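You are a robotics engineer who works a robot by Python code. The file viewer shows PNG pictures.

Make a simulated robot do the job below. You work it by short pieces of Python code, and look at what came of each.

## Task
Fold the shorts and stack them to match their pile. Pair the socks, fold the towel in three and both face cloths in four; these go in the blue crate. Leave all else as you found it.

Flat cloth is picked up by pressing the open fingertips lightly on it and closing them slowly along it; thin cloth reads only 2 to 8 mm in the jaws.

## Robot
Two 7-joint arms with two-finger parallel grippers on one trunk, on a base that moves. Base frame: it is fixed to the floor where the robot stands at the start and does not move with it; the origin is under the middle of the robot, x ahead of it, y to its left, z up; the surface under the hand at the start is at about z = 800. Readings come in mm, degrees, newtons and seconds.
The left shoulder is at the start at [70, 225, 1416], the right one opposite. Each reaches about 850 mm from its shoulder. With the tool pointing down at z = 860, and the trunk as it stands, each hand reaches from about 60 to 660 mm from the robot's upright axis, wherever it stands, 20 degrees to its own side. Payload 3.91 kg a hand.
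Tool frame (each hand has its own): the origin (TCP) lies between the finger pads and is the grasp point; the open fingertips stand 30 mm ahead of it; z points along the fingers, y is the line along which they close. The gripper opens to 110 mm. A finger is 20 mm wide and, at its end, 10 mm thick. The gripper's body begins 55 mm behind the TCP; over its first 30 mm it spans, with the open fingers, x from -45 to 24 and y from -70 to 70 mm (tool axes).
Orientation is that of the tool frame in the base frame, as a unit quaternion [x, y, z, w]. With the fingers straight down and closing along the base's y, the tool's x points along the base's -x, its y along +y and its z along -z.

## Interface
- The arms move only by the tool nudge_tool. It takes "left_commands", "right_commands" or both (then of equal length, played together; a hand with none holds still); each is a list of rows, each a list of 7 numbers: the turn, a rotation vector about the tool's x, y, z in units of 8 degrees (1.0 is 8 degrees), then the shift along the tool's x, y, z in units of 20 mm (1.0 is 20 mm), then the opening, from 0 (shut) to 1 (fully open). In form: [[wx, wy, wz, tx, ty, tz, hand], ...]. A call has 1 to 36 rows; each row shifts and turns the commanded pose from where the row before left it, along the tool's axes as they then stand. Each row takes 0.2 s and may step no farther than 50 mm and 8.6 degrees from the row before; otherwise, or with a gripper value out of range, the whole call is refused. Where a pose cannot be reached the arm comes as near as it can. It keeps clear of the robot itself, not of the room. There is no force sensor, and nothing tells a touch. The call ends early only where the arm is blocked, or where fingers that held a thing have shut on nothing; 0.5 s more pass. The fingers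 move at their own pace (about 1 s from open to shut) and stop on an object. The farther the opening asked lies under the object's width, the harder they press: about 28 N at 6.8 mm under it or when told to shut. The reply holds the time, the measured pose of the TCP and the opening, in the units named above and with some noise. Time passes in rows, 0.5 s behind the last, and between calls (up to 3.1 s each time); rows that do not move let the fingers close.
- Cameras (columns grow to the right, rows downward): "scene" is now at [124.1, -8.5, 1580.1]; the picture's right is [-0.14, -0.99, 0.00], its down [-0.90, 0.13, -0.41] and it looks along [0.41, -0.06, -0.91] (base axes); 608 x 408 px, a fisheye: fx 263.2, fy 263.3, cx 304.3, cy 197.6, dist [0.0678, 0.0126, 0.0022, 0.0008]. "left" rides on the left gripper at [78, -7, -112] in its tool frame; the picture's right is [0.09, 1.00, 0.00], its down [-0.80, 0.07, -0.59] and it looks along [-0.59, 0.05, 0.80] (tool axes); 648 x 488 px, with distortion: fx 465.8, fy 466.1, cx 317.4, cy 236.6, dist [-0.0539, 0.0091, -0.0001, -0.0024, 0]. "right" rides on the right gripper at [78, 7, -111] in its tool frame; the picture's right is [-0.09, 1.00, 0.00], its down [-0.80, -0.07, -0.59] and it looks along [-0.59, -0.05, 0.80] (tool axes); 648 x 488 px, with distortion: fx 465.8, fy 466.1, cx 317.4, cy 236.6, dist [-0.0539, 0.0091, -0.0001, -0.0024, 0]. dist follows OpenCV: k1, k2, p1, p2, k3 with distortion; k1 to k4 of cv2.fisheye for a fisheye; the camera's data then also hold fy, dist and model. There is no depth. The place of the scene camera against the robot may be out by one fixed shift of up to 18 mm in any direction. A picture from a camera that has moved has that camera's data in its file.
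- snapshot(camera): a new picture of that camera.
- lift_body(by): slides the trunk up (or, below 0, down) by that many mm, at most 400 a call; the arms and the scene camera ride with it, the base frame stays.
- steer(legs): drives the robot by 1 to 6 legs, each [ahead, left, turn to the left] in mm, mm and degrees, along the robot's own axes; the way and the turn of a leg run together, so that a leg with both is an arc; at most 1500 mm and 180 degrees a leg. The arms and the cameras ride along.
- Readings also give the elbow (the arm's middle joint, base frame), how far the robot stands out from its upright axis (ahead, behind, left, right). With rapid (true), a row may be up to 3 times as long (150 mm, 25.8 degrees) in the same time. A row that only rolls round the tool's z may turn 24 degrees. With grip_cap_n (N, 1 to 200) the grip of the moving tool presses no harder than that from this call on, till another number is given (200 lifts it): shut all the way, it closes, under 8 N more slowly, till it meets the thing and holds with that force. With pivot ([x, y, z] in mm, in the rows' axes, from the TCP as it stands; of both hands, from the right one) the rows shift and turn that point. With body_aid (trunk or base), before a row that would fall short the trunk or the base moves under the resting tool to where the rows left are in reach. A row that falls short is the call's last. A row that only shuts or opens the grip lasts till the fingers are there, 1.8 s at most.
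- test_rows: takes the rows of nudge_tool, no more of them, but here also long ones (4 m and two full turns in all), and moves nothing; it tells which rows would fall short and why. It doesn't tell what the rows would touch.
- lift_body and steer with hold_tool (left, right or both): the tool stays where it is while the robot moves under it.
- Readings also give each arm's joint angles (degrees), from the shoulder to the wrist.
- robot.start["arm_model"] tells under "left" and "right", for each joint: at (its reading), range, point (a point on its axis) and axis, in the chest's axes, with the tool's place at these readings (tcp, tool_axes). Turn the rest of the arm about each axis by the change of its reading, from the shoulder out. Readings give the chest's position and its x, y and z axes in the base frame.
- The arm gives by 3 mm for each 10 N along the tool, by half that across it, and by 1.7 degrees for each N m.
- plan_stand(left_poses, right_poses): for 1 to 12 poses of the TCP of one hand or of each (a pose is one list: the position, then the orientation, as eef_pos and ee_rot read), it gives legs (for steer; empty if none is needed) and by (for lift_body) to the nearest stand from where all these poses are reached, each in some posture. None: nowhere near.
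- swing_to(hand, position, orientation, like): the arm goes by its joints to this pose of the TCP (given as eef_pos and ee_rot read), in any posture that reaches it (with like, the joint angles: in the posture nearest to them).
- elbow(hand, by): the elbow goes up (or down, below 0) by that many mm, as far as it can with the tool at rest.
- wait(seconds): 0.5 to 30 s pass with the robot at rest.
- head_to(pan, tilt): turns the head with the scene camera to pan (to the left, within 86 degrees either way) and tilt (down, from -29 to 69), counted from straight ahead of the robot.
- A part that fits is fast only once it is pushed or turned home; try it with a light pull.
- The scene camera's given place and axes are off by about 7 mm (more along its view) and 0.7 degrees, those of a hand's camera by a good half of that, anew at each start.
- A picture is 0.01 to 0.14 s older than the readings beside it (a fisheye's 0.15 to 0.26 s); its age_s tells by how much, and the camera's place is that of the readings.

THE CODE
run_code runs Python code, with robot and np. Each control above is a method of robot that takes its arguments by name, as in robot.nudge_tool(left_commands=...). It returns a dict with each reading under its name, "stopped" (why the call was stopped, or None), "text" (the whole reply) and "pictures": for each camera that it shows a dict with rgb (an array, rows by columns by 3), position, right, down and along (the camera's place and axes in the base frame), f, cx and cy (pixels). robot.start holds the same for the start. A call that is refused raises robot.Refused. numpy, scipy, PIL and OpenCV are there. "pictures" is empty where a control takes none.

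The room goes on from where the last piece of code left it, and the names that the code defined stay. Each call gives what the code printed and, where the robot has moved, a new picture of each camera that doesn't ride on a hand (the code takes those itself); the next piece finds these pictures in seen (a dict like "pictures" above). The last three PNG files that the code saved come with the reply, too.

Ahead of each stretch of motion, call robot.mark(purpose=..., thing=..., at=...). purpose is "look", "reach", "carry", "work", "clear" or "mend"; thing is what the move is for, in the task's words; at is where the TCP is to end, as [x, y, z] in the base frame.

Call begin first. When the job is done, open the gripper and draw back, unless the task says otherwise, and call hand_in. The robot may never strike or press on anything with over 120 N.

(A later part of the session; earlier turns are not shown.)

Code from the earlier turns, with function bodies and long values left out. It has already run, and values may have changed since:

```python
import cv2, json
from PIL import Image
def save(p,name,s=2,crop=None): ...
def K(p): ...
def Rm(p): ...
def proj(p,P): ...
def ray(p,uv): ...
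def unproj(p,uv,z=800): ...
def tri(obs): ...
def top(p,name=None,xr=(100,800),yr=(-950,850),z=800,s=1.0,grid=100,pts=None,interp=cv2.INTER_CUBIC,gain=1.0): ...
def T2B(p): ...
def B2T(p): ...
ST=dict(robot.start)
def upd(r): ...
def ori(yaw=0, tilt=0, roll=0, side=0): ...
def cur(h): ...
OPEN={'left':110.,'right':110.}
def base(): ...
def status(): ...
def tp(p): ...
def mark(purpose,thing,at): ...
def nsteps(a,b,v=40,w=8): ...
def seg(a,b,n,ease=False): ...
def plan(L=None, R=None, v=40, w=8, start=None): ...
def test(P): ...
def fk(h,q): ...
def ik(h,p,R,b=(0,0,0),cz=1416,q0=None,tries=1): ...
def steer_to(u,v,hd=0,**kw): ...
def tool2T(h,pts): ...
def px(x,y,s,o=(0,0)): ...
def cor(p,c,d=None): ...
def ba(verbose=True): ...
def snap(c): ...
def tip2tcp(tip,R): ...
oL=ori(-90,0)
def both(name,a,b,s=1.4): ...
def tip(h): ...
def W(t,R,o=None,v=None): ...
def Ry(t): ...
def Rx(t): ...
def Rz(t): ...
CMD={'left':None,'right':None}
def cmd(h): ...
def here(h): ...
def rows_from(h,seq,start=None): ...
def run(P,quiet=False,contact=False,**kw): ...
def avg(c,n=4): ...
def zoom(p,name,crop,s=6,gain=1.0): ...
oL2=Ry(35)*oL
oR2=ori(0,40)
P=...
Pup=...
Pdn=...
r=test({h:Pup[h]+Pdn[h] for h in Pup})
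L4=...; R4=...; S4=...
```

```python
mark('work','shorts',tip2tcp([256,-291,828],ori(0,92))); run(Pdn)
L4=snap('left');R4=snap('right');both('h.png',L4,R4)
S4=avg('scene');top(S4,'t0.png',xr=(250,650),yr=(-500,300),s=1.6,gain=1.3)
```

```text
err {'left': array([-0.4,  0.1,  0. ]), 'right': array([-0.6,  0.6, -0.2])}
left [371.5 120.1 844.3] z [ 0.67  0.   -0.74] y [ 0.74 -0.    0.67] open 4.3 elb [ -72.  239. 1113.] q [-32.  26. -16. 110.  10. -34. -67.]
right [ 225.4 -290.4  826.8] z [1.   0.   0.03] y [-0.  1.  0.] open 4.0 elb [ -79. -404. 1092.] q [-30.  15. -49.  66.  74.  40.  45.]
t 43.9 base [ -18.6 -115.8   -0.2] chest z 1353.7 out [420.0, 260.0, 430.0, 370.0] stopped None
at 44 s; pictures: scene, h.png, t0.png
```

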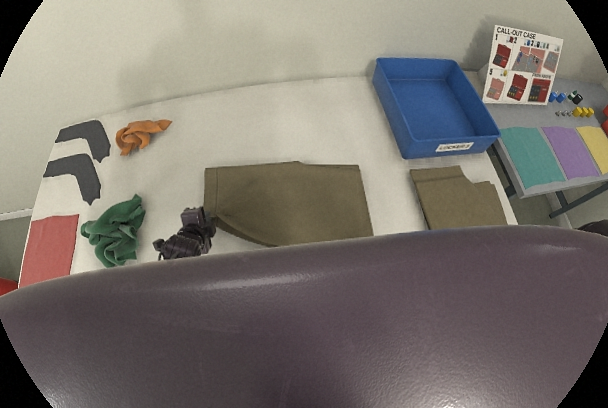

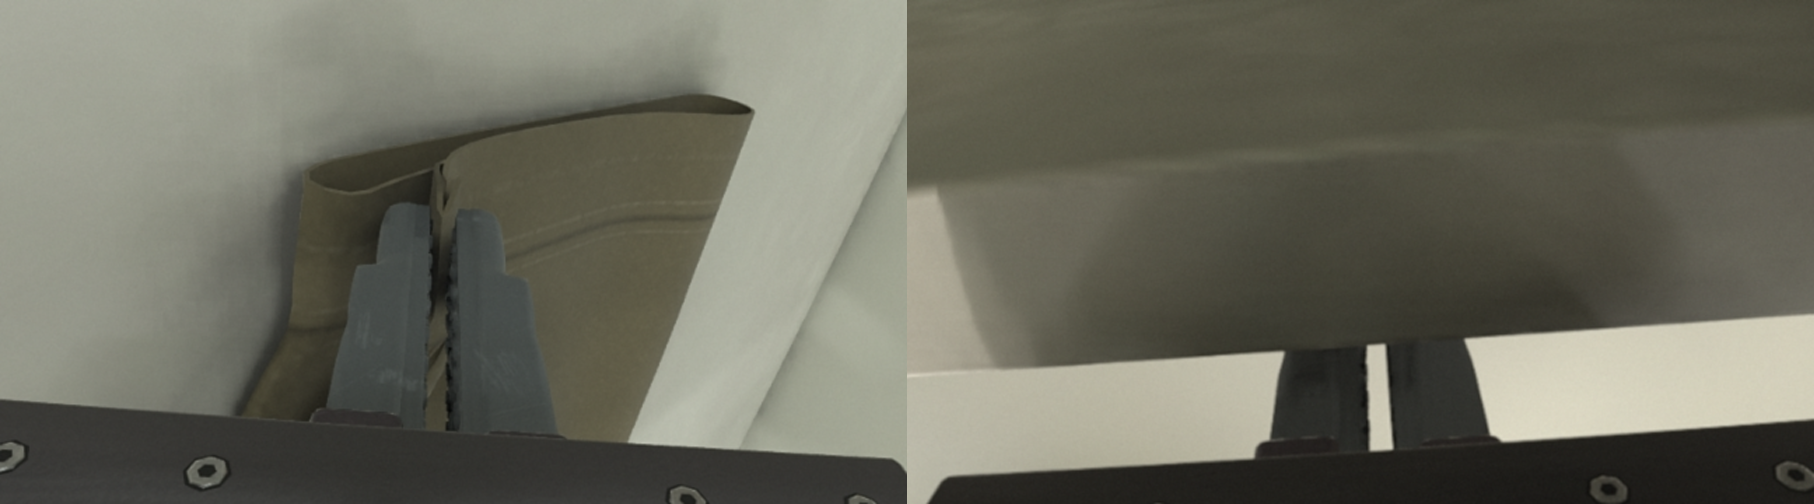

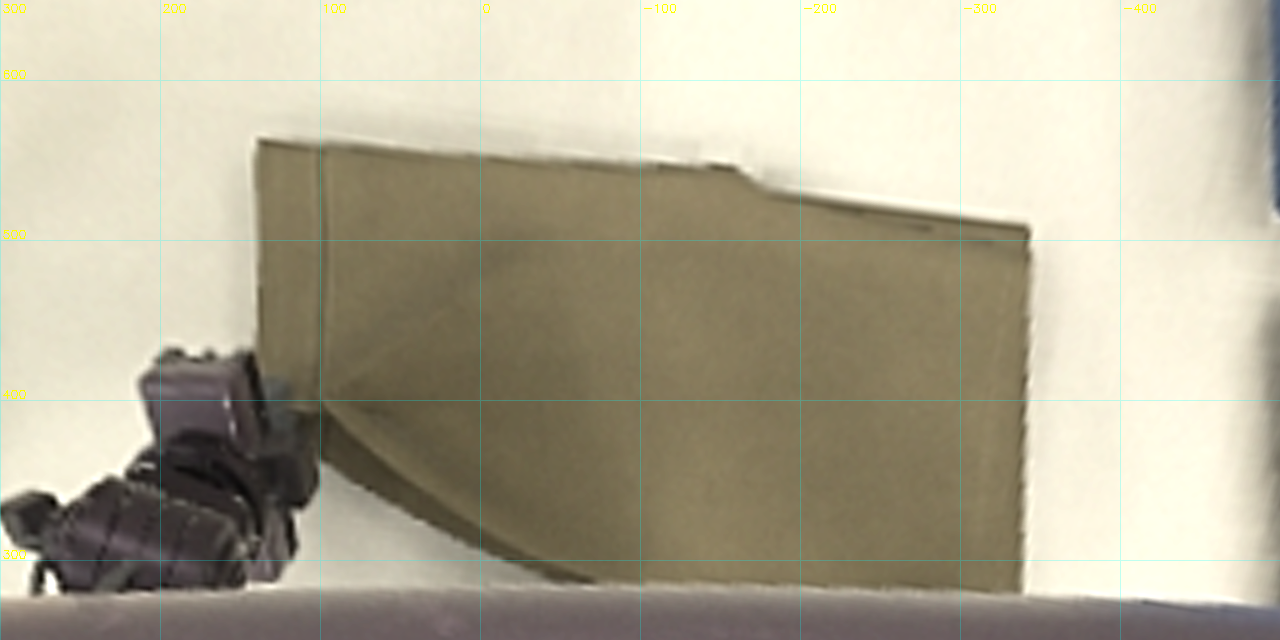

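```python
oLe=Ry(42)*oL;oRe=ori(0,92)
P=plan(L=[W([392,120,824],oLe,26,-3),W([390,120,826],oLe,26,-1),W([352,122,868],oLe,30,20),W([420,90,925],Ry(20)*Rz(35)*oL,40,35),W([522,-125,890],ori(0,10),52,35)],
       R=[W([256,-300,826],oRe,40,-3),W([254,-304,826],oRe,44,-1),W([208,-304,838],ori(0,88),44,20),W([215,-290,895],ori(0,50),50,35),W([258,-140,890],ori(0,0),52,35)])
r=test(P)
if 'every row' in r['text']:
    mark('clear','shorts',tip2tcp([208,-304,838],ori(0,88)))
    run({h:s[:8] for h,s in P.items()})
    S4=avg('scene');top(S4,'t0.png',xr=(250,650),yr=(-500,300),s=1.6,gain=1.3)
    L4=snap('left');R4=snap('right');both('h.png',L4,R4)
print(len(P['left']))
```

```text
TEST {'left': 20, 'right': 20} right hand would fall short: row 18, 19, 20 (row 18: the arm would meet the robot's body; short by 20.0 mm and 6.0 degrees; another posture of the arm reaches the last pose; with body_aid the robot looks for a place from which the rows are in reach)
20
at 44 s; pictures: scene
```

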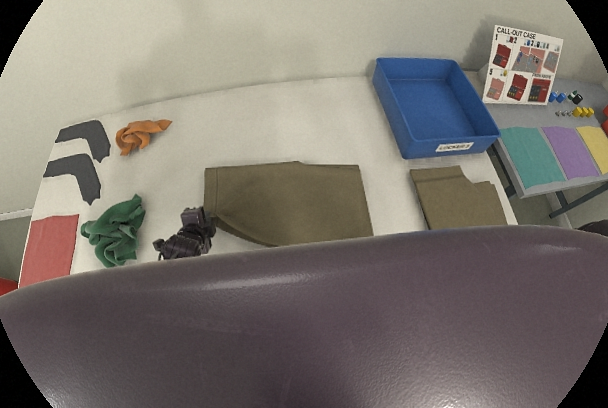

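```python
P=plan(L=[W([392,120,824],oLe,26,-3),W([390,120,826],oLe,26,-1),W([352,122,868],oLe,30,20),W([380,130,915],Ry(25)*Rz(30)*oL,45,35)],
       R=[W([256,-300,826],oRe,40,-3),W([254,-304,826],oRe,44,-1),W([208,-304,838],ori(0,88),44,20),W([215,-300,895],ori(0,55),50,35)])
mark('clear','shorts',tip2tcp([215,-300,895],ori(0,55)))
run(P)
S4=avg('scene');top(S4,'t0.png',xr=(250,650),yr=(-500,300),s=1.6,gain=1.3)
L4=snap('left');R4=snap('right');both('h.png',L4,R4)
```

```text
err {'left': array([-0.2,  0.4,  0.4]), 'right': array([-0.8,  0.6, -0. ])}
left [367.1 130.4 942.6] z [ 0.42  0.   -0.91] y [0.78 0.5  0.36] open 45.2 elb [ -64.  117. 1078.] q [-27.   0.  10. 127. -28. -73. -38.]
right [ 189.7 -299.4  912.2] z [ 0.82 -0.   -0.57] y [-0.  1. -0.] open 49.0 elb [-113. -536. 1199.] q [-51.  44. -50. 124.  59.  -6.  16.]
t 47.3 base [ -18.6 -115.8   -0.2] chest z 1353.6 out [420.0, 260.0, 340.0, 500.0] stopped None
at 47 s; pictures: scene, t0.png, h.png
```

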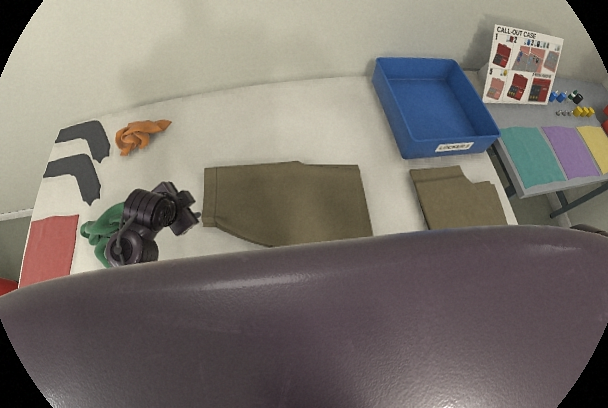

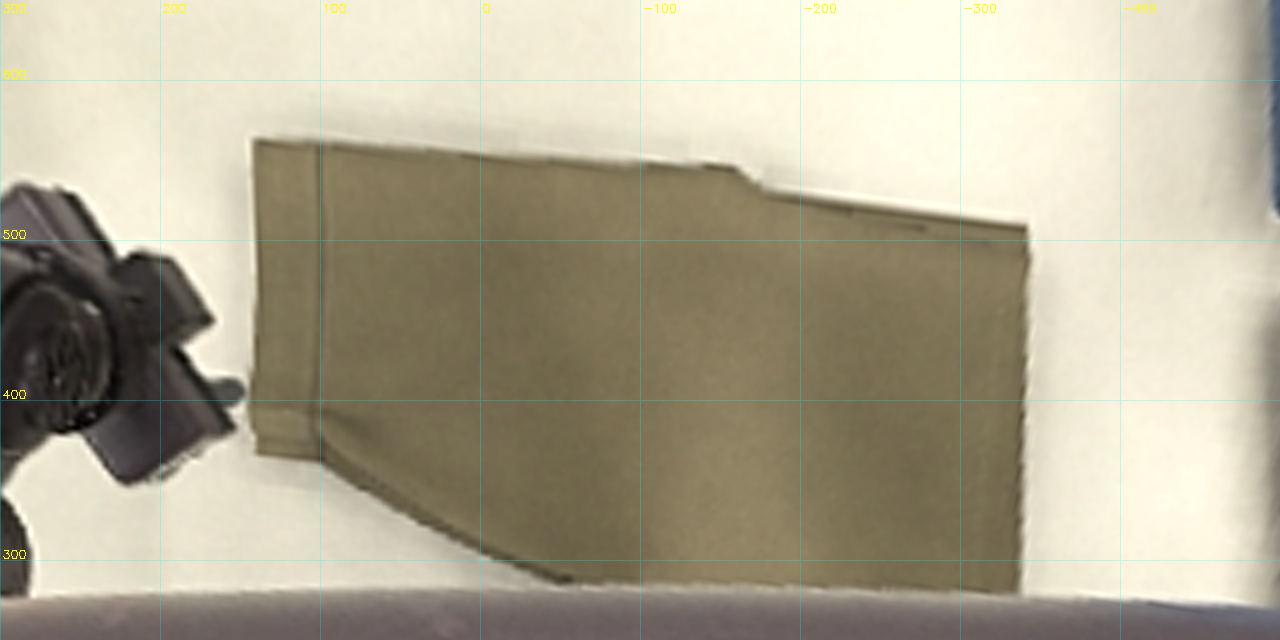

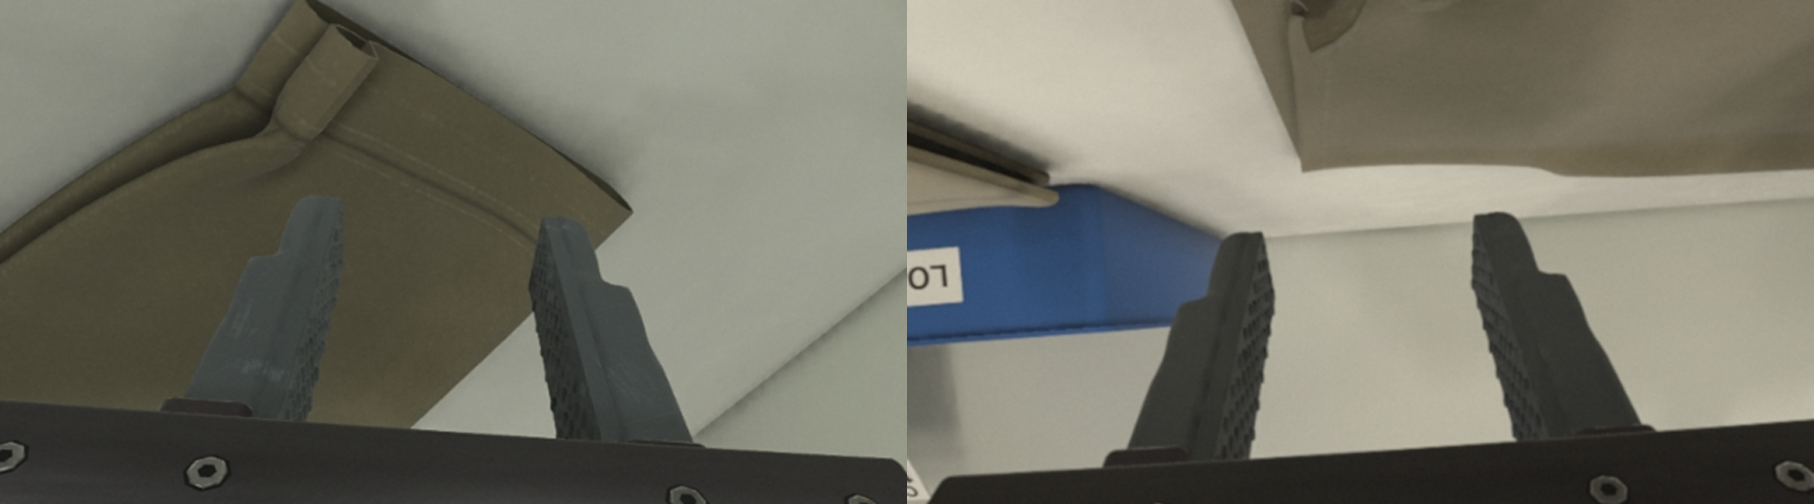

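```python
def pathik(h,seq,b,cz,q0=None,step=2):
    q=q0 if q0 is not None else ST[h+'_joint angles'];out=[]
    for w in seq[::step]+[seq[-1]]:
        e,q=ik(h,w[0],w[1],b=b,cz=cz,q0=q);out.append((e,q))
    return out
for via in ([280,-280,900],[330,-250,900],[250,-250,870]):
  for t in (0,15):
    P=plan(R=[W(via,ori(0,25),52),W([268,-133,880],ori(0,t),52),W([268,-133,806],ori(0,t),52),W([268,-133,950],ori(0,t),52)]);print(via,t);r=test(P)
P=plan(L=[W([530,-133,880],ori(0,10),52),W([530,-133,806],ori(0,10),52),W([530,-133,950],ori(0,10),52)]);r=test(P)
```

```text
[280, -280, 900] 0
TEST {'right': 14} every row is in reach
[280, -280, 900] 15
TEST {'right': 14} every row is in reach
[330, -250, 900] 0
TEST {'right': 14} every row is in reach
[330, -250, 900] 15
TEST {'right': 14} every row is in reach
[250, -250, 870] 0
TEST {'right': 14} every row is in reach
[250, -250, 870] 15
TEST {'right': 13} every row is in reach
TEST {'left': 14} every row is in reach
at 47 s; pictures: scene
```

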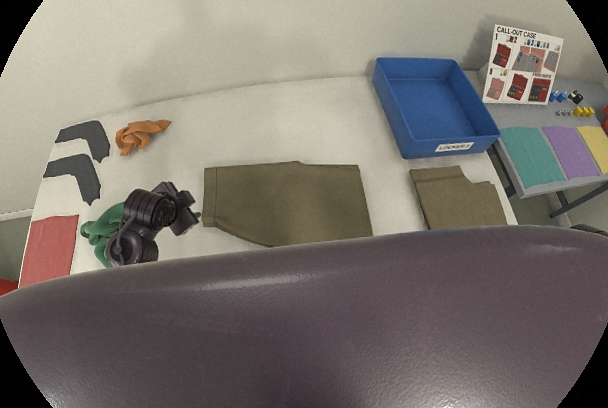

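```python
def pair(M,psi,tau,half,oL0,oR0,op=0,v=None):
    e=Rz(psi).apply([1,0,0]);Q=Rz(psi)*Rx(-tau)
    return W(np.array(M)+half*e,Q*oL0,op,v),W(np.array(M)-half*e,Q*oR0,op,v)
oL0=ori(0,8);oR0=ori(0,8)
way=[([399,-133,880],0,0),([399,-133,806],0,0),([399,-133,930],0,0),([410,-125,980],30,10),([430,-116,1010],60,28),([450,-116,1025],90,45)]
ws=[pair(*w,131,oL0,oR0,52) for w in way]
P=plan(L=[W([450,0,905],ori(-30,15),52)]+[w[0] for w in ws],R=[W([250,-240,890],ori(0,30),52)]+[w[1] for w in ws]);r=test(P)
P=plan(L=[W([450,0,900],ori(-30,15),52),W([528,-133,860],oL0,52)],R=[W([245,-240,885],ori(0,30),52),W([262,-133,860],oR0,52)])
mark('reach','shorts',tip2tcp([268,-133,806],oR0))
run(P)
L4=snap('left');R4=snap('right');both('h.png',L4,R4)
a=top(L4,None,xr=(470,630),yr=(-240,-20),s=3,z=806,grid=20);c=top(R4,None,xr=(200,360),yr=(-340,40),s=3,z=804,grid=20)
Image.fromarray(np.hstack([a,c])).save('t0.png')
```

```text
TEST {'left': 30, 'right': 30} left hand would fall short: row 16, 18, 19, 20 (row 16: the arm would meet the robot's body; short by 10.0 mm and 0.0 degrees; another posture of the arm reaches the last pose; with body_aid the robot looks for a place from which the rows are in reach)
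right hand would fall short: row 18, 21, 22, 23, 24, 25 (row 18: the arm would meet the robot's body; short by 20.0 mm and 8.0 degrees; another posture of the arm reaches the last pose; with body_aid the robot looks for a place from which the rows are in reach)
err {'left': array([ 0.5, -1. ,  0.6]), 'right': array([ 0.8, -1. , -0.4])}
left [ 524.3 -134.   890.3] z [ 0.14  0.   -0.99] y [0. 1. 0.] open 52.0 elb [ 187.   54. 1090.] q [ 23.  -9. -30.  67.  -2. -84.  33.]
right [ 258.6 -134.   889.3] z [ 0.14 -0.   -0.99] y [ 0.  1. -0.] open 51.8 elb [  86. -428. 1069.] q [  5.  21. -75. 112.  62. -93.  14.]
t 51.9 base [ -18.6 -115.8   -0.2] chest z 1354.5 out [580.0, 260.0, 290.0, 380.0] stopped None
at 52 s; pictures: scene, h.png, t0.png
```

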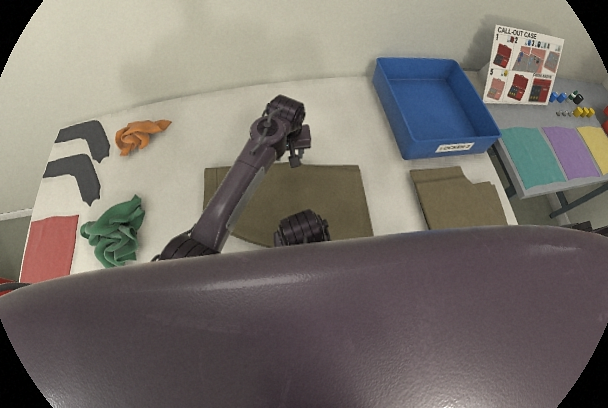

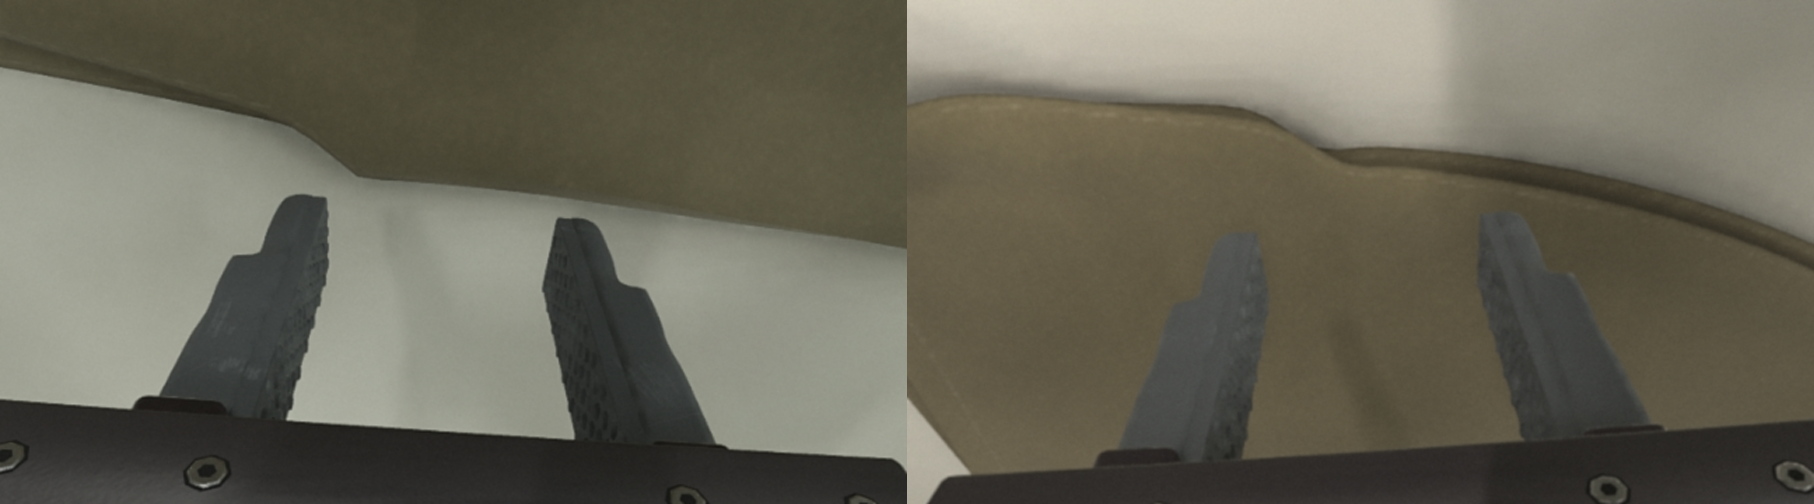

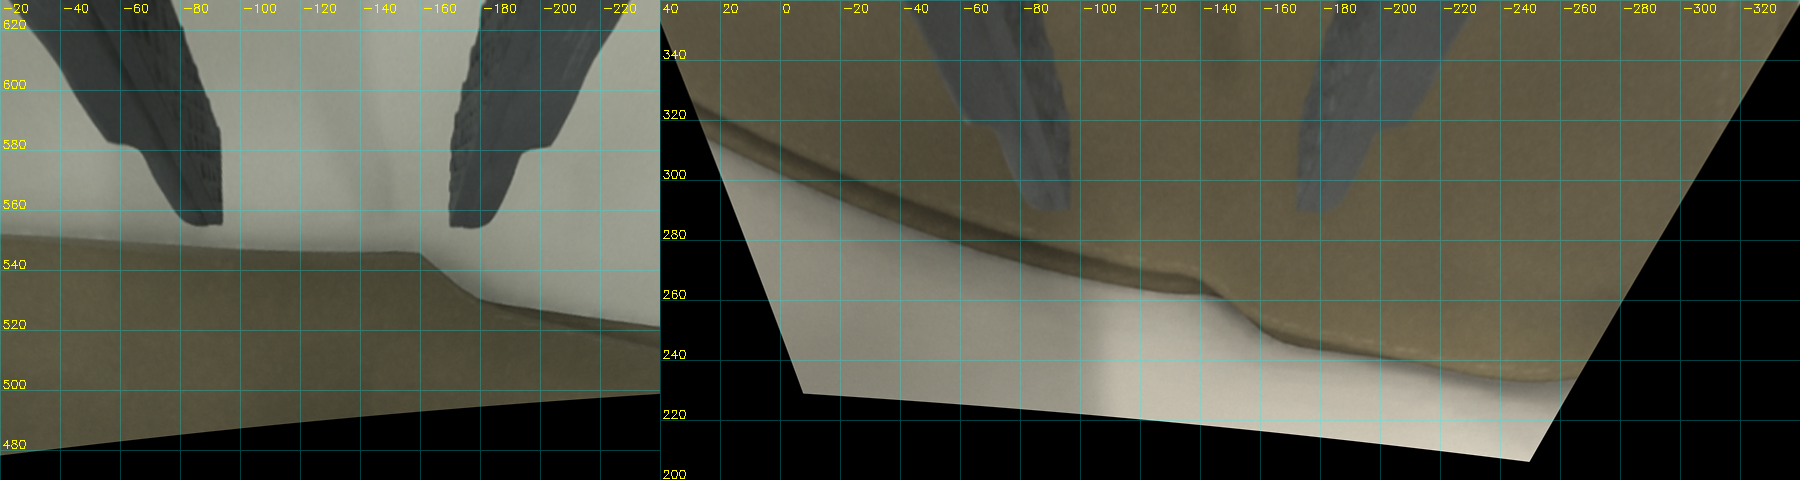

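```python
def pinch(L=None,R=None,press=3.5,n=7,shift=None):
    # L,R = (tip xyz at contact, Rot, opening)
    H={h:x for h,x in(('left',L),('right',R)) if x}; A={}
    for h,(t,o,w) in H.items():
        t=np.array(t,float); d=np.array(shift[h],float) if shift and h in shift else np.zeros(3); dn=np.array([0,0,-press])
        A[h]=[W(t+[0,0,16],o,w,28),W(t+dn,o,w,8),W(t+dn,o,w-6,-1),W(t+dn+d,o,0,-n),W(t+dn+d,o,0,-2)]
    ok=run(plan(L=A.get('left'),R=A.get('right')),contact=True,quiet=True)
    for h in H: print(h,'tip',tip(h).round(1),'open',ST[h+'_opening'])
    return ok
pinch(L=([527,-135,806],oL0,52),R=([288,-130,806],oR0,52),press=4)
L4=snap('left');R4=snap('right');both('h.png',L4,R4)
```

```text
STOP stopped in row 10 (left hand): the held thing left the tool; the commanded pose is now the measured one {'left': array([ 1.7, -0.5,  4.8]), 'right': array([0.9, 0.9, 3.7])}
time: 56.0
left_eef_pos: [493.0, -224.5, 836.5]
left_ee_rot: [0.086, 0.994, -0.007, 0.072]
left_opening: 18.2
left_joint angles: [25.6, -8.1, -32.1, 56.5, -9.7, -74.9, 42.4]
left_elbow: [205.0, 22.0, 1095.0]
right_eef_pos: [258.0, -176.6, 835.4]
right_ee_rot: [0.085, 0.994, -0.007, 0.07]
right_opening: 17.8
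right_joint angles: [-7.9, 9.1, -56.3, 100.1, 53.7, -79.4, 2.8]
right_elbow: [-40.0, -369.0, 1056.0]
left joints allow a turn about the tool's z of: [340.0, 0.0]
right joints allow a turn about the tool's z of: [60.0, -360.0]
trunk travel left (down, up): [-849.0, 91.0]
robot x, y, heading:
left [ 524.5 -135.5  836.5] z [ 0.14 -0.   -0.99] y [-0.  1. -0.] open 18.2 elb [ 198.   57. 1095.] q [ 26.  -8. -32.  56. -10. -75.  42.]
right [ 284.7 -129.1  835.4] z [ 0.14 -0.   -0.99] y [-0.  1. -0.] open 17.8 elb [  25. -370. 1056.] q [ -8.   9. -56. 100.  54. -79.   3.]
t 56.0 base [ -18.6 -115.8   -0.2] chest z 1353.6 out [580.0, 260.0, 290.0, 320.0] stopped stopped in row 10 (left hand): the held thing left the tool; the commanded pose is now the measured one
left tip [ 528.8 -135.5  806.8] open 18.2
right tip [ 289.  -129.2  805.7] open 17.8
at 56 s; pictures: scene, h.png
```

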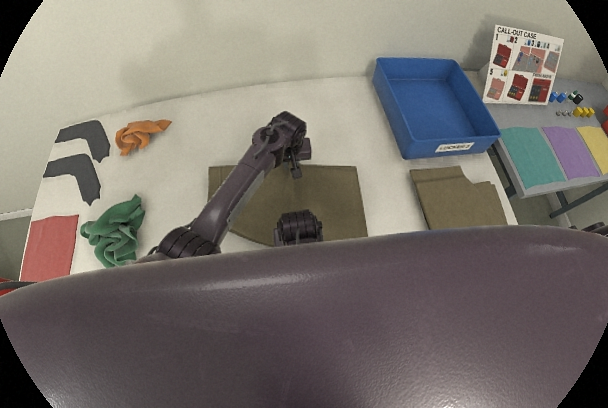

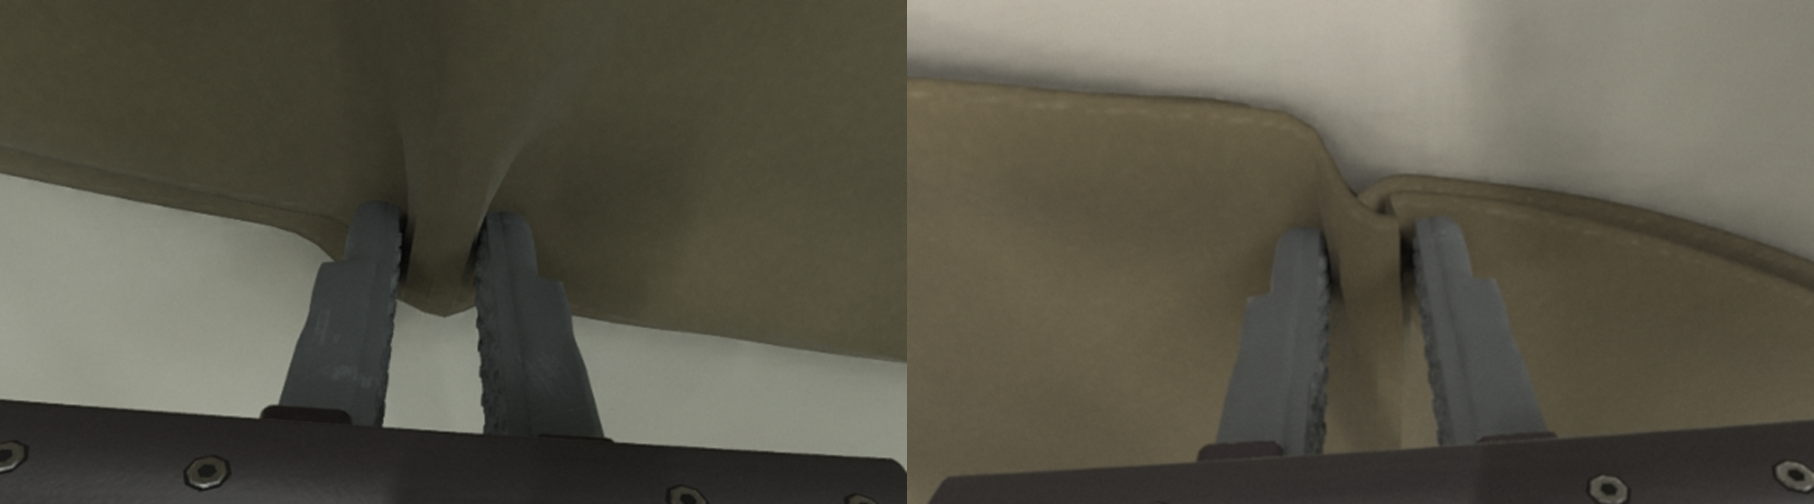

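```python
OPEN['left']=OPEN['right']=18.
tL=tip('left');tR=tip('right');dn=np.array([0,0,-2.5])
mark('work','shorts',tip2tcp(tR,oR0))
run(plan(L=[W(tL+dn,oL0,18,-1),W(tL+dn,oL0,0,-3),W(tL+dn,oL0,0,-2)],R=[W(tR+dn,oR0,18,-1),W(tR+dn,oR0,0,-3),W(tR+dn,oR0,0,-2)]),contact=True)
L4=snap('left');R4=snap('right');both('h.png',L4,R4)
```

```text
err {'left': array([0.2, 0.2, 1.7]), 'right': array([ 0.6, -0.1,  1.9])}
left [ 524.9 -135.3  835.7] z [ 0.14  0.   -0.99] y [0. 1. 0.] open 11.5 elb [ 200.   57. 1096.] q [ 26.  -8. -32.  56. -10. -75.  42.]
right [ 285.4 -129.3  834.8] z [ 0.14 -0.   -0.99] y [ 0.  1. -0.] open 10.3 elb [  25. -369. 1056.] q [ -8.   9. -56. 100.  53. -79.   3.]
t 58.4 base [ -18.6 -115.8   -0.2] chest z 1353.8 out [580.0, 260.0, 290.0, 320.0] stopped None
at 58 s; pictures: scene, h.png
```

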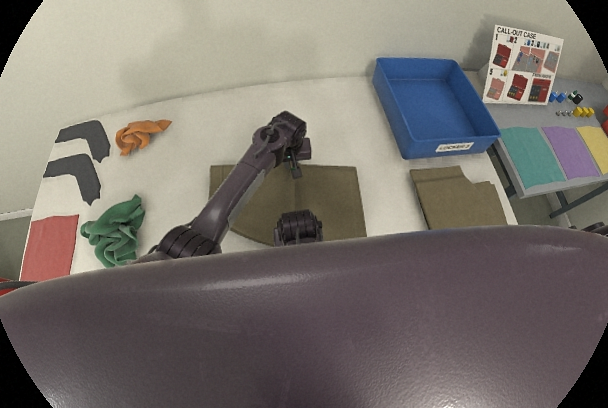

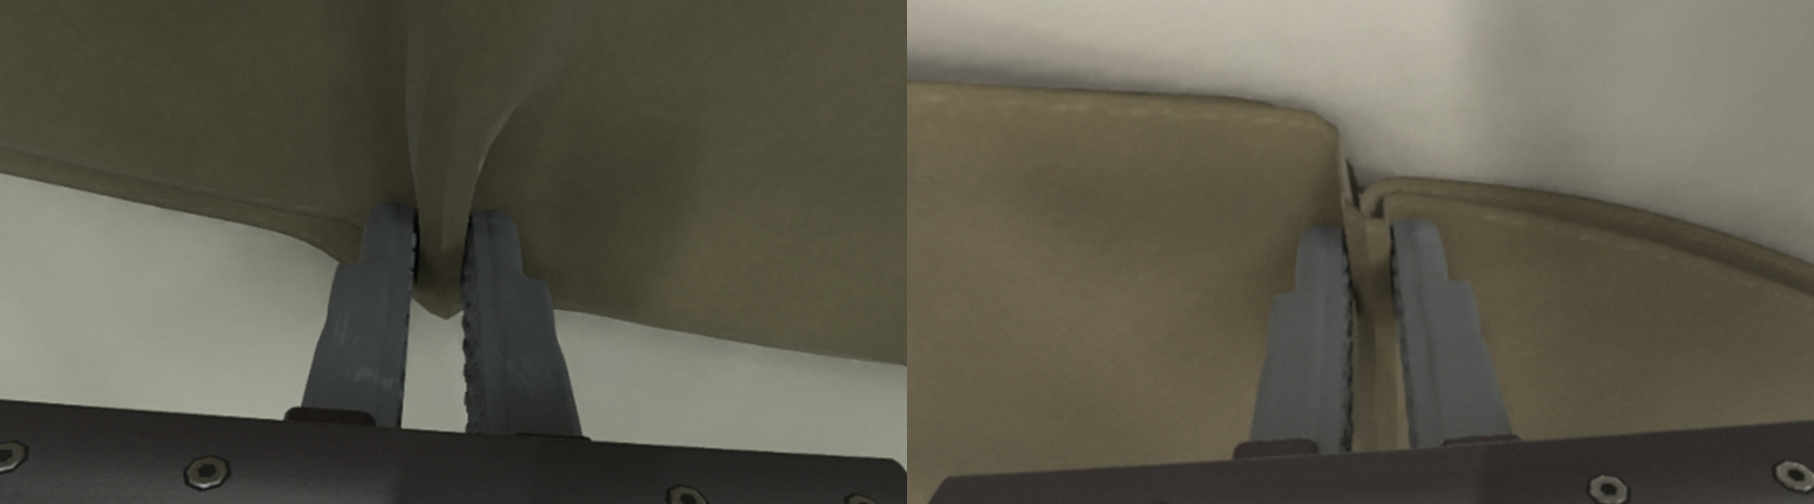

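```python
tL=tip('left');tR=tip('right');half=np.linalg.norm((tL-tR)[:2])/2;M0=(tL+tR)/2;psi0=np.degrees(np.arctan2(*(tL-tR)[[1,0]]));print(half,M0,psi0)
def pairplan(way,v=None,start=None):
    ws=[pair(*w,half+1,oL0,oR0,0,v) for w in way]
    return plan(L=[w[0] for w in ws],R=[w[1] for w in ws],start=start)
for way in ([([410,-130,870],5,0),([430,-125,940],30,8),([450,-120,1000],60,25),([470,-116,1025],90,45)],
            [([410,-130,850],5,0),([440,-115,900],35,5),([470,-115,970],65,20),([490,-116,1025],90,40)],
            [([410,-130,850],10,0),([440,-115,880],50,10),([470,-115,950],80,30),([490,-116,1025],90,45)]):
    r=test(pairplan(way,30))
```

```text
119.7714854201335 [ 409.39292104 -132.29962576  805.55444548] -1.4091579930716192
TEST {'left': 17, 'right': 17} right hand would fall short: row 7, 8, 9, 10, 11, 12 (row 7: the arm would meet the robot's body; short by 11.0 mm and 3.0 degrees; another posture of the arm reaches the last pose; with body_aid the robot looks for a place from which the rows are in reach)
TEST {'left': 15, 'right': 15} right hand would fall short: row 8, 9, 10 (row 8: the arm would meet the robot's body; short by 5.0 mm and 2.0 degrees; another posture of the arm reaches the last pose; with body_aid the robot looks for a place from which the rows are in reach)
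TEST {'left': 16, 'right': 16} every row is in reach
at 58 s; pictures: scene
```

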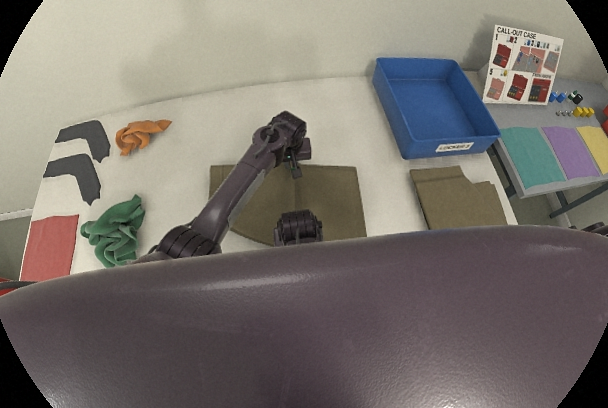

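```python
for way in ([([430,-135,880],3,0),([465,-135,950],15,3),([490,-120,1000],55,20),([500,-116,1025],90,42)],
            [([430,-135,880],3,0),([470,-120,940],25,8),([500,-110,990],60,28),([500,-116,1025],90,45)],
            [([440,-130,880],3,0),([490,-110,950],15,10),([510,-110,1000],55,30),([500,-116,1025],90,45)]):
    r=test(pairplan(way,30))
```

```text
TEST {'left': 18, 'right': 18} right hand would fall short: row 7, 8, 9, 10, 11, 12 (row 7: the arm would meet the robot's body; short by 8.0 mm and 4.0 degrees; another posture of the arm reaches the last pose; with body_aid the robot looks for a place from which the rows are in reach)
TEST {'left': 18, 'right': 18} right hand would fall short: row 8, 9, 10, 11, 12, 13 (row 8: the arm would meet the robot's body; short by 16.0 mm and 7.0 degrees; another posture of the arm reaches the last pose; with body_aid the robot looks for a place from which the rows are in reach)
TEST {'left': 18, 'right': 18} right hand would fall short: row 10, 11, 12, 13 (row 10: the arm would meet the robot's body; short by 16.0 mm and 7.0 degrees; another posture of the arm reaches the last pose; with body_aid the robot looks for a place from which the rows are in reach)
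at 58 s; pictures: scene
```

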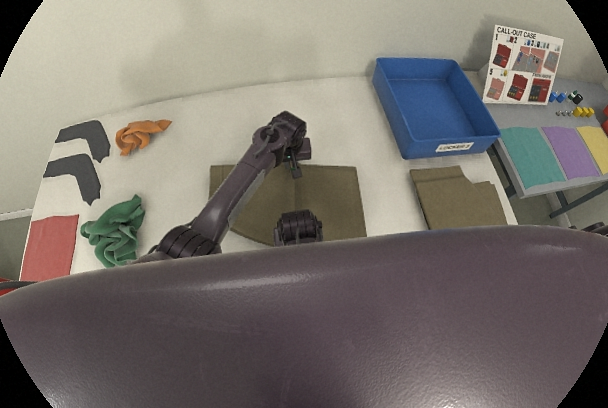

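```python
for way in ([([415,-140,880],5,0),([425,-170,940],30,10),([450,-170,990],65,28),([480,-140,1025],90,45)],
            [([415,-135,880],5,3),([430,-140,925],35,15),([460,-130,975],70,35),([490,-116,1025],90,48)],
            [([420,-135,885],4,0),([440,-150,930],25,15),([460,-150,970],60,35),([490,-130,1025],90,50)]):
    r=test(pairplan(way,30))
```

```text
TEST {'left': 16, 'right': 16} right hand would fall short: row 7, 8, 9, 10, 11, 12 (row 7: the arm would meet the robot's body; short by 8.0 mm and 2.0 degrees; another posture of the arm reaches the last pose; with body_aid the robot looks for a place from which the rows are in reach)
TEST {'left': 17, 'right': 17} every row is in reach
TEST {'left': 18, 'right': 18} every row is in reach
at 58 s; pictures: scene
```

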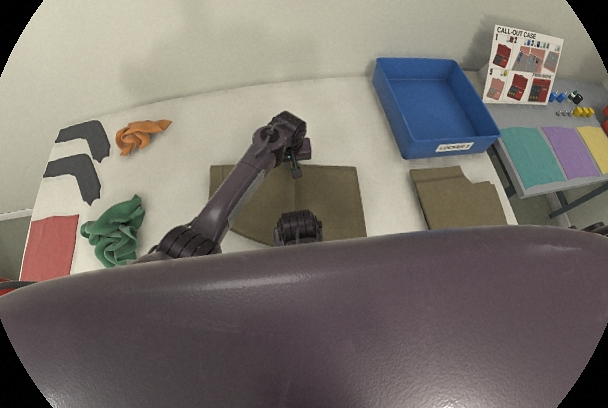

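```python
mark('carry','shorts',[470,-130,1130])
z0=ST['chest position'][2]
upd(robot.lift_body(by=88.)); CMD['left']=CMD['right']=None
dz=ST['chest position'][2]-z0; status()
way=[([420,-135,885+dz],4,0),([440,-150,930+dz],25,15),([460,-150,970+dz],60,35),([490,-130,1025+dz],90,50)]
P=pairplan(way,25); r=test(P)
if 'every row' in r['text'] and ST['left_opening']>7 and ST['right_opening']>7: run(P)
L4=snap('left');R4=snap('right');both('h.png',L4,R4)
S4=avg('scene');zoom(S4,'c1.png',(180,60,480,255),4,1.4)
```

```text
left [ 524.9 -135.2  920.1] z [ 0.14  0.   -0.99] y [-0.  1.  0.] open 11.3 elb [ 200.   57. 1183.] q [ 26.  -8. -32.  55. -10. -74.  42.]
right [ 285.6 -129.3  919.7] z [ 0.14  0.   -0.99] y [0. 1. 0.] open 10.3 elb [  20. -367. 1144.] q [ -9.   8. -55. 100.  53. -78.   2.]
t 60.0 base [ -18.6 -115.8   -0.2] chest z 1441.4 out [580.0, 260.0, 290.0, 320.0] stopped None
TEST {'left': 19, 'right': 19} every row is in reach
err {'left': array([ 1. ,  0.5, -0.9]), 'right': array([ 0.3, -0.4,  1.3])}
left [ 468.3  -12.9 1130.8] z [ 0.76  0.14 -0.64] y [-0.64 -0.   -0.77] open 10.3 elb [ 234.  297. 1289.] q [ 50.  42. -94. 121.  39. -86. 145.]
right [ 467.6 -255.4 1133. ] z [ 0.76  0.14 -0.64] y [-0.64 -0.   -0.77] open 10.1 elb [ 154. -594. 1317.] q [ 36.  62. -67. 128. -13. -57.   1.]
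t 65.9 base [ -18.6 -115.8   -0.2] chest z 1441.5 out [520.0, 260.0, 480.0, 550.0] stopped None
at 69 s; pictures: scene, h.png, c1.png
```

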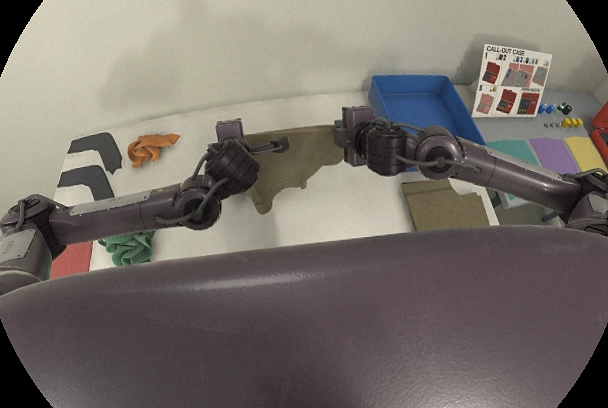

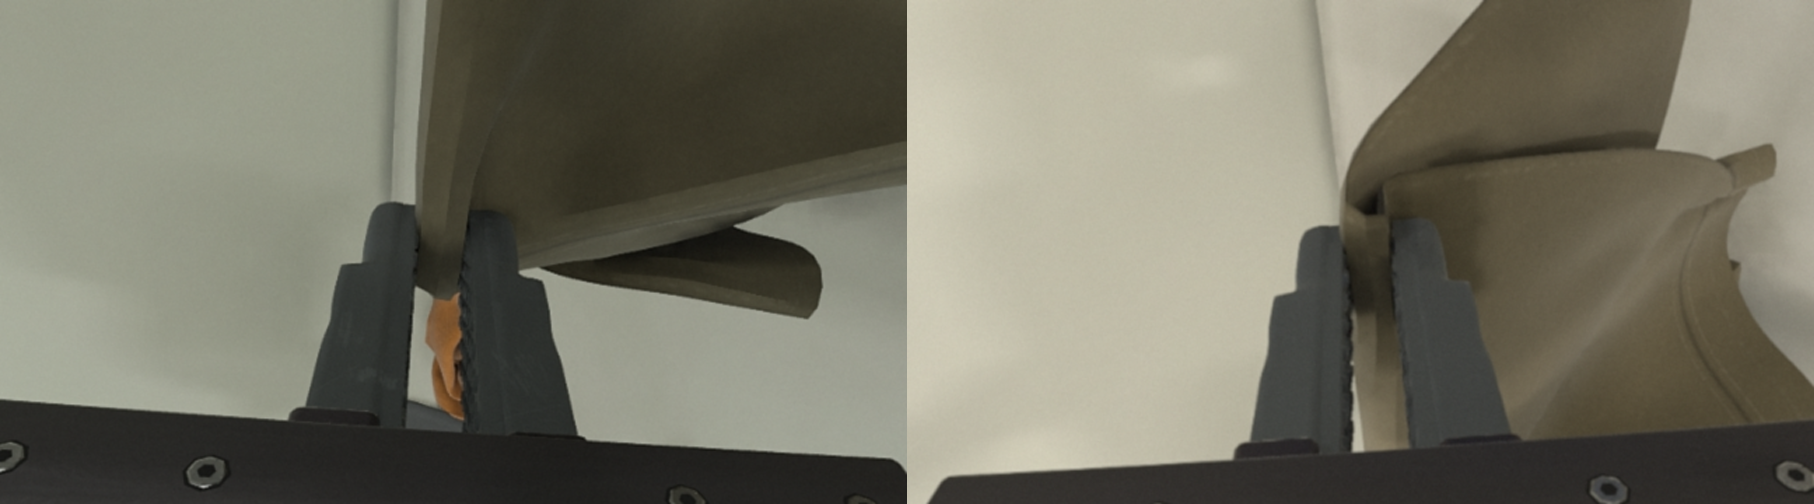

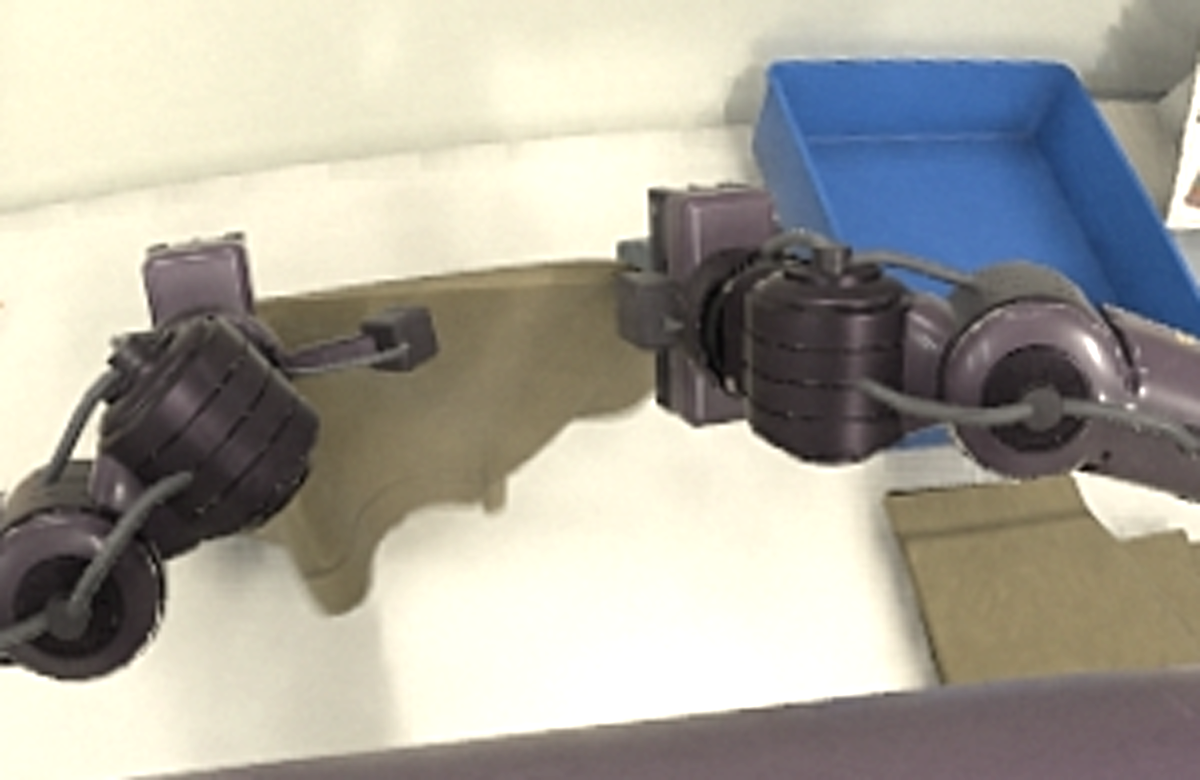

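```python
mark('mend','shorts',[395,-130,850])
steer_to(-200,-130,0)
M=(tip('left')+tip('right'))/2;print(M)
P=pairplan([([170,-130,1064],90,38),([148,-130,1010],90,15)],30); r=test(P)
```

```text
leg [-181.4  -14.5    0.2] dt 5.6
left [ 286.3  -25.2 1131.9] z [ 0.76  0.14 -0.64] y [-0.64 -0.   -0.77] open 10.3 elb [  52.  284. 1288.] q [ 50.  42. -93. 121.  38. -86. 144.]
right [ 286.1 -267.6 1133.4] z [ 0.76  0.14 -0.64] y [-0.64 -0.01 -0.77] open 10.1 elb [ -24. -608. 1317.] q [ 36.  62. -67. 128. -13. -57.   1.]
t 71.5 base [-195.7 -129.6    0.2] chest z 1441.6 out [510.0, 260.0, 480.0, 550.0] stopped None
[ 308.97373211 -142.13089645 1113.56952732]
TEST {'left': 8, 'right': 8} every row is in reach
at 72 s; pictures: scene
```

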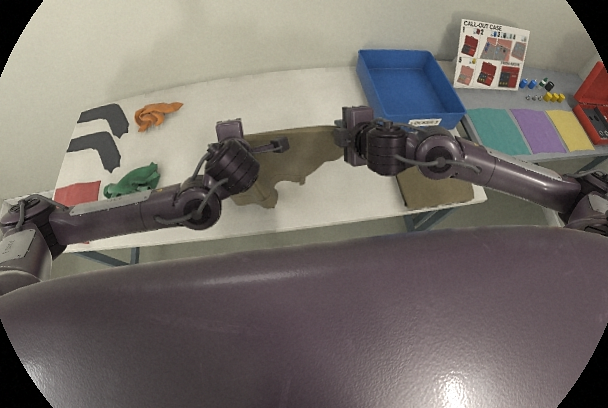

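```python
if run(P,quiet=True):
    upd(robot.lift_body(by=-135.)); status()
    P=pairplan([([200,-130,862],90,8),([300,-130,845],90,3),([385,-130,826],90,-3)],22); r=test(P)
L4=snap('left');R4=snap('right');both('h.png',L4,R4)
```

```text
left [140.2 -13.8 903.2] z [ 0.26  0.14 -0.96] y [-0.97  0.   -0.26] open 10.3 elb [ -45.  263. 1070.] q [  18.   37.  -76.  124.   58. -101.  109.]
right [ 141.1 -254.4  903.9] z [ 0.26  0.14 -0.96] y [-0.97  0.   -0.26] open 10.1 elb [ -41. -557. 1101.] q [ 18.  45. -46. 126. -81. -54.  49.]
t 80.3 base [-195.6 -129.6    0.2] chest z 1306.8 out [380.0, 260.0, 460.0, 510.0] stopped None
TEST {'left': 13, 'right': 13} every row is in reach
at 82 s; pictures: scene, h.png
```

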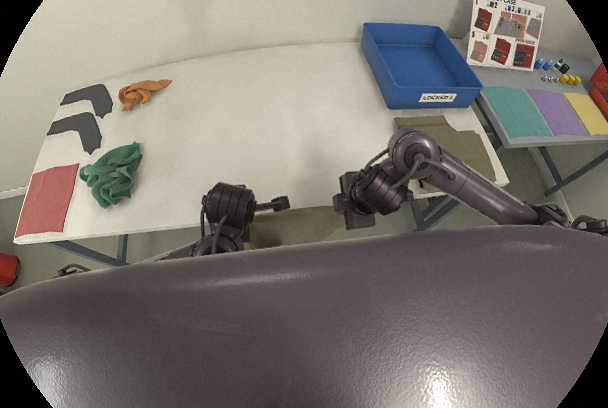

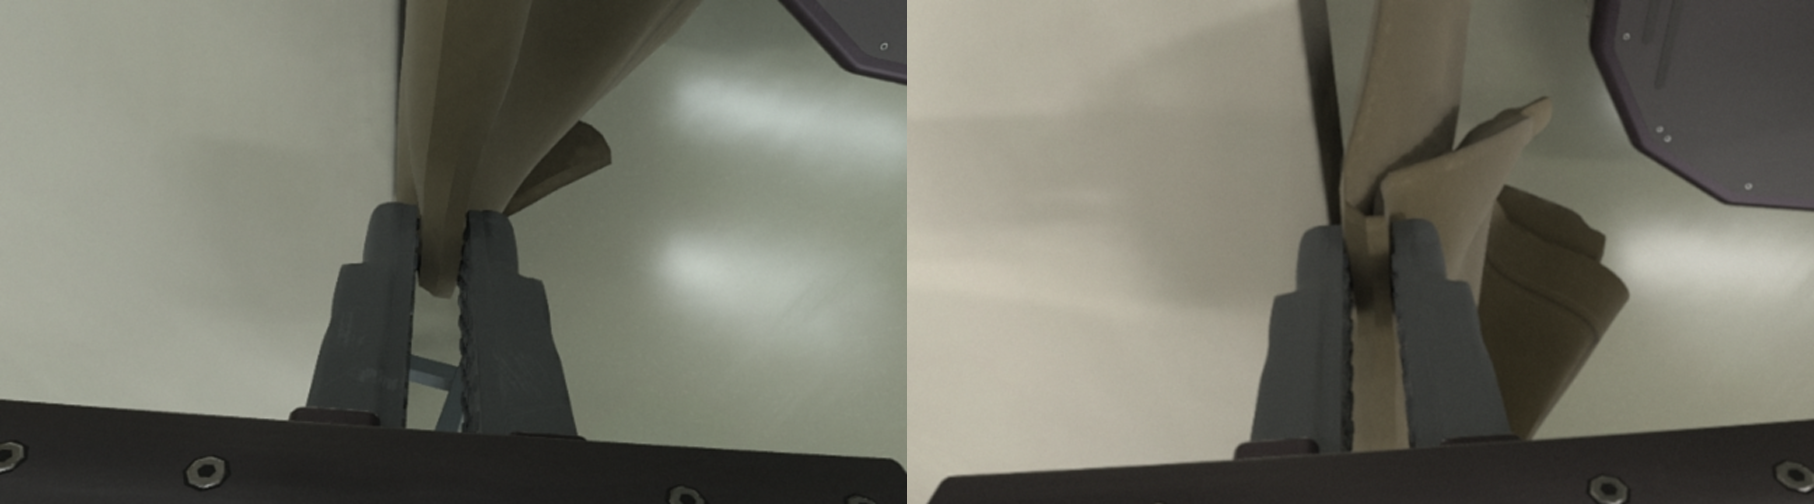

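```python
run(P)
L4=snap('left');R4=snap('right');both('h.png',L4,R4)
S4=avg('scene');top(S4,'t0.png',xr=(80,520),yr=(-400,150),s=2,gain=1.3,grid=50)
```

```text
err {'left': array([ 0.9, -0.3, -1.3]), 'right': array([ 1.1,  0.5, -2.1])}
left [387.5 -13.7 854.4] z [-0.06  0.13 -0.99] y [-1.   -0.    0.06] open 10.1 elb [  61.   49. 1076.] q [ 35.  -8. -25.  52.  43. -94.  71.]
right [ 387.7 -254.4  853.6] z [-0.05  0.14 -0.99] y [-1.   -0.01  0.05] open 9.7 elb [ 147. -413. 1191.] q [ 66.  15. -78.  42. -75. -10.  22.]
t 88.5 base [-195.6 -129.6    0.2] chest z 1307.3 out [650.0, 260.0, 290.0, 360.0] stopped None
at 91 s; pictures: scene, h.png, t0.png
```

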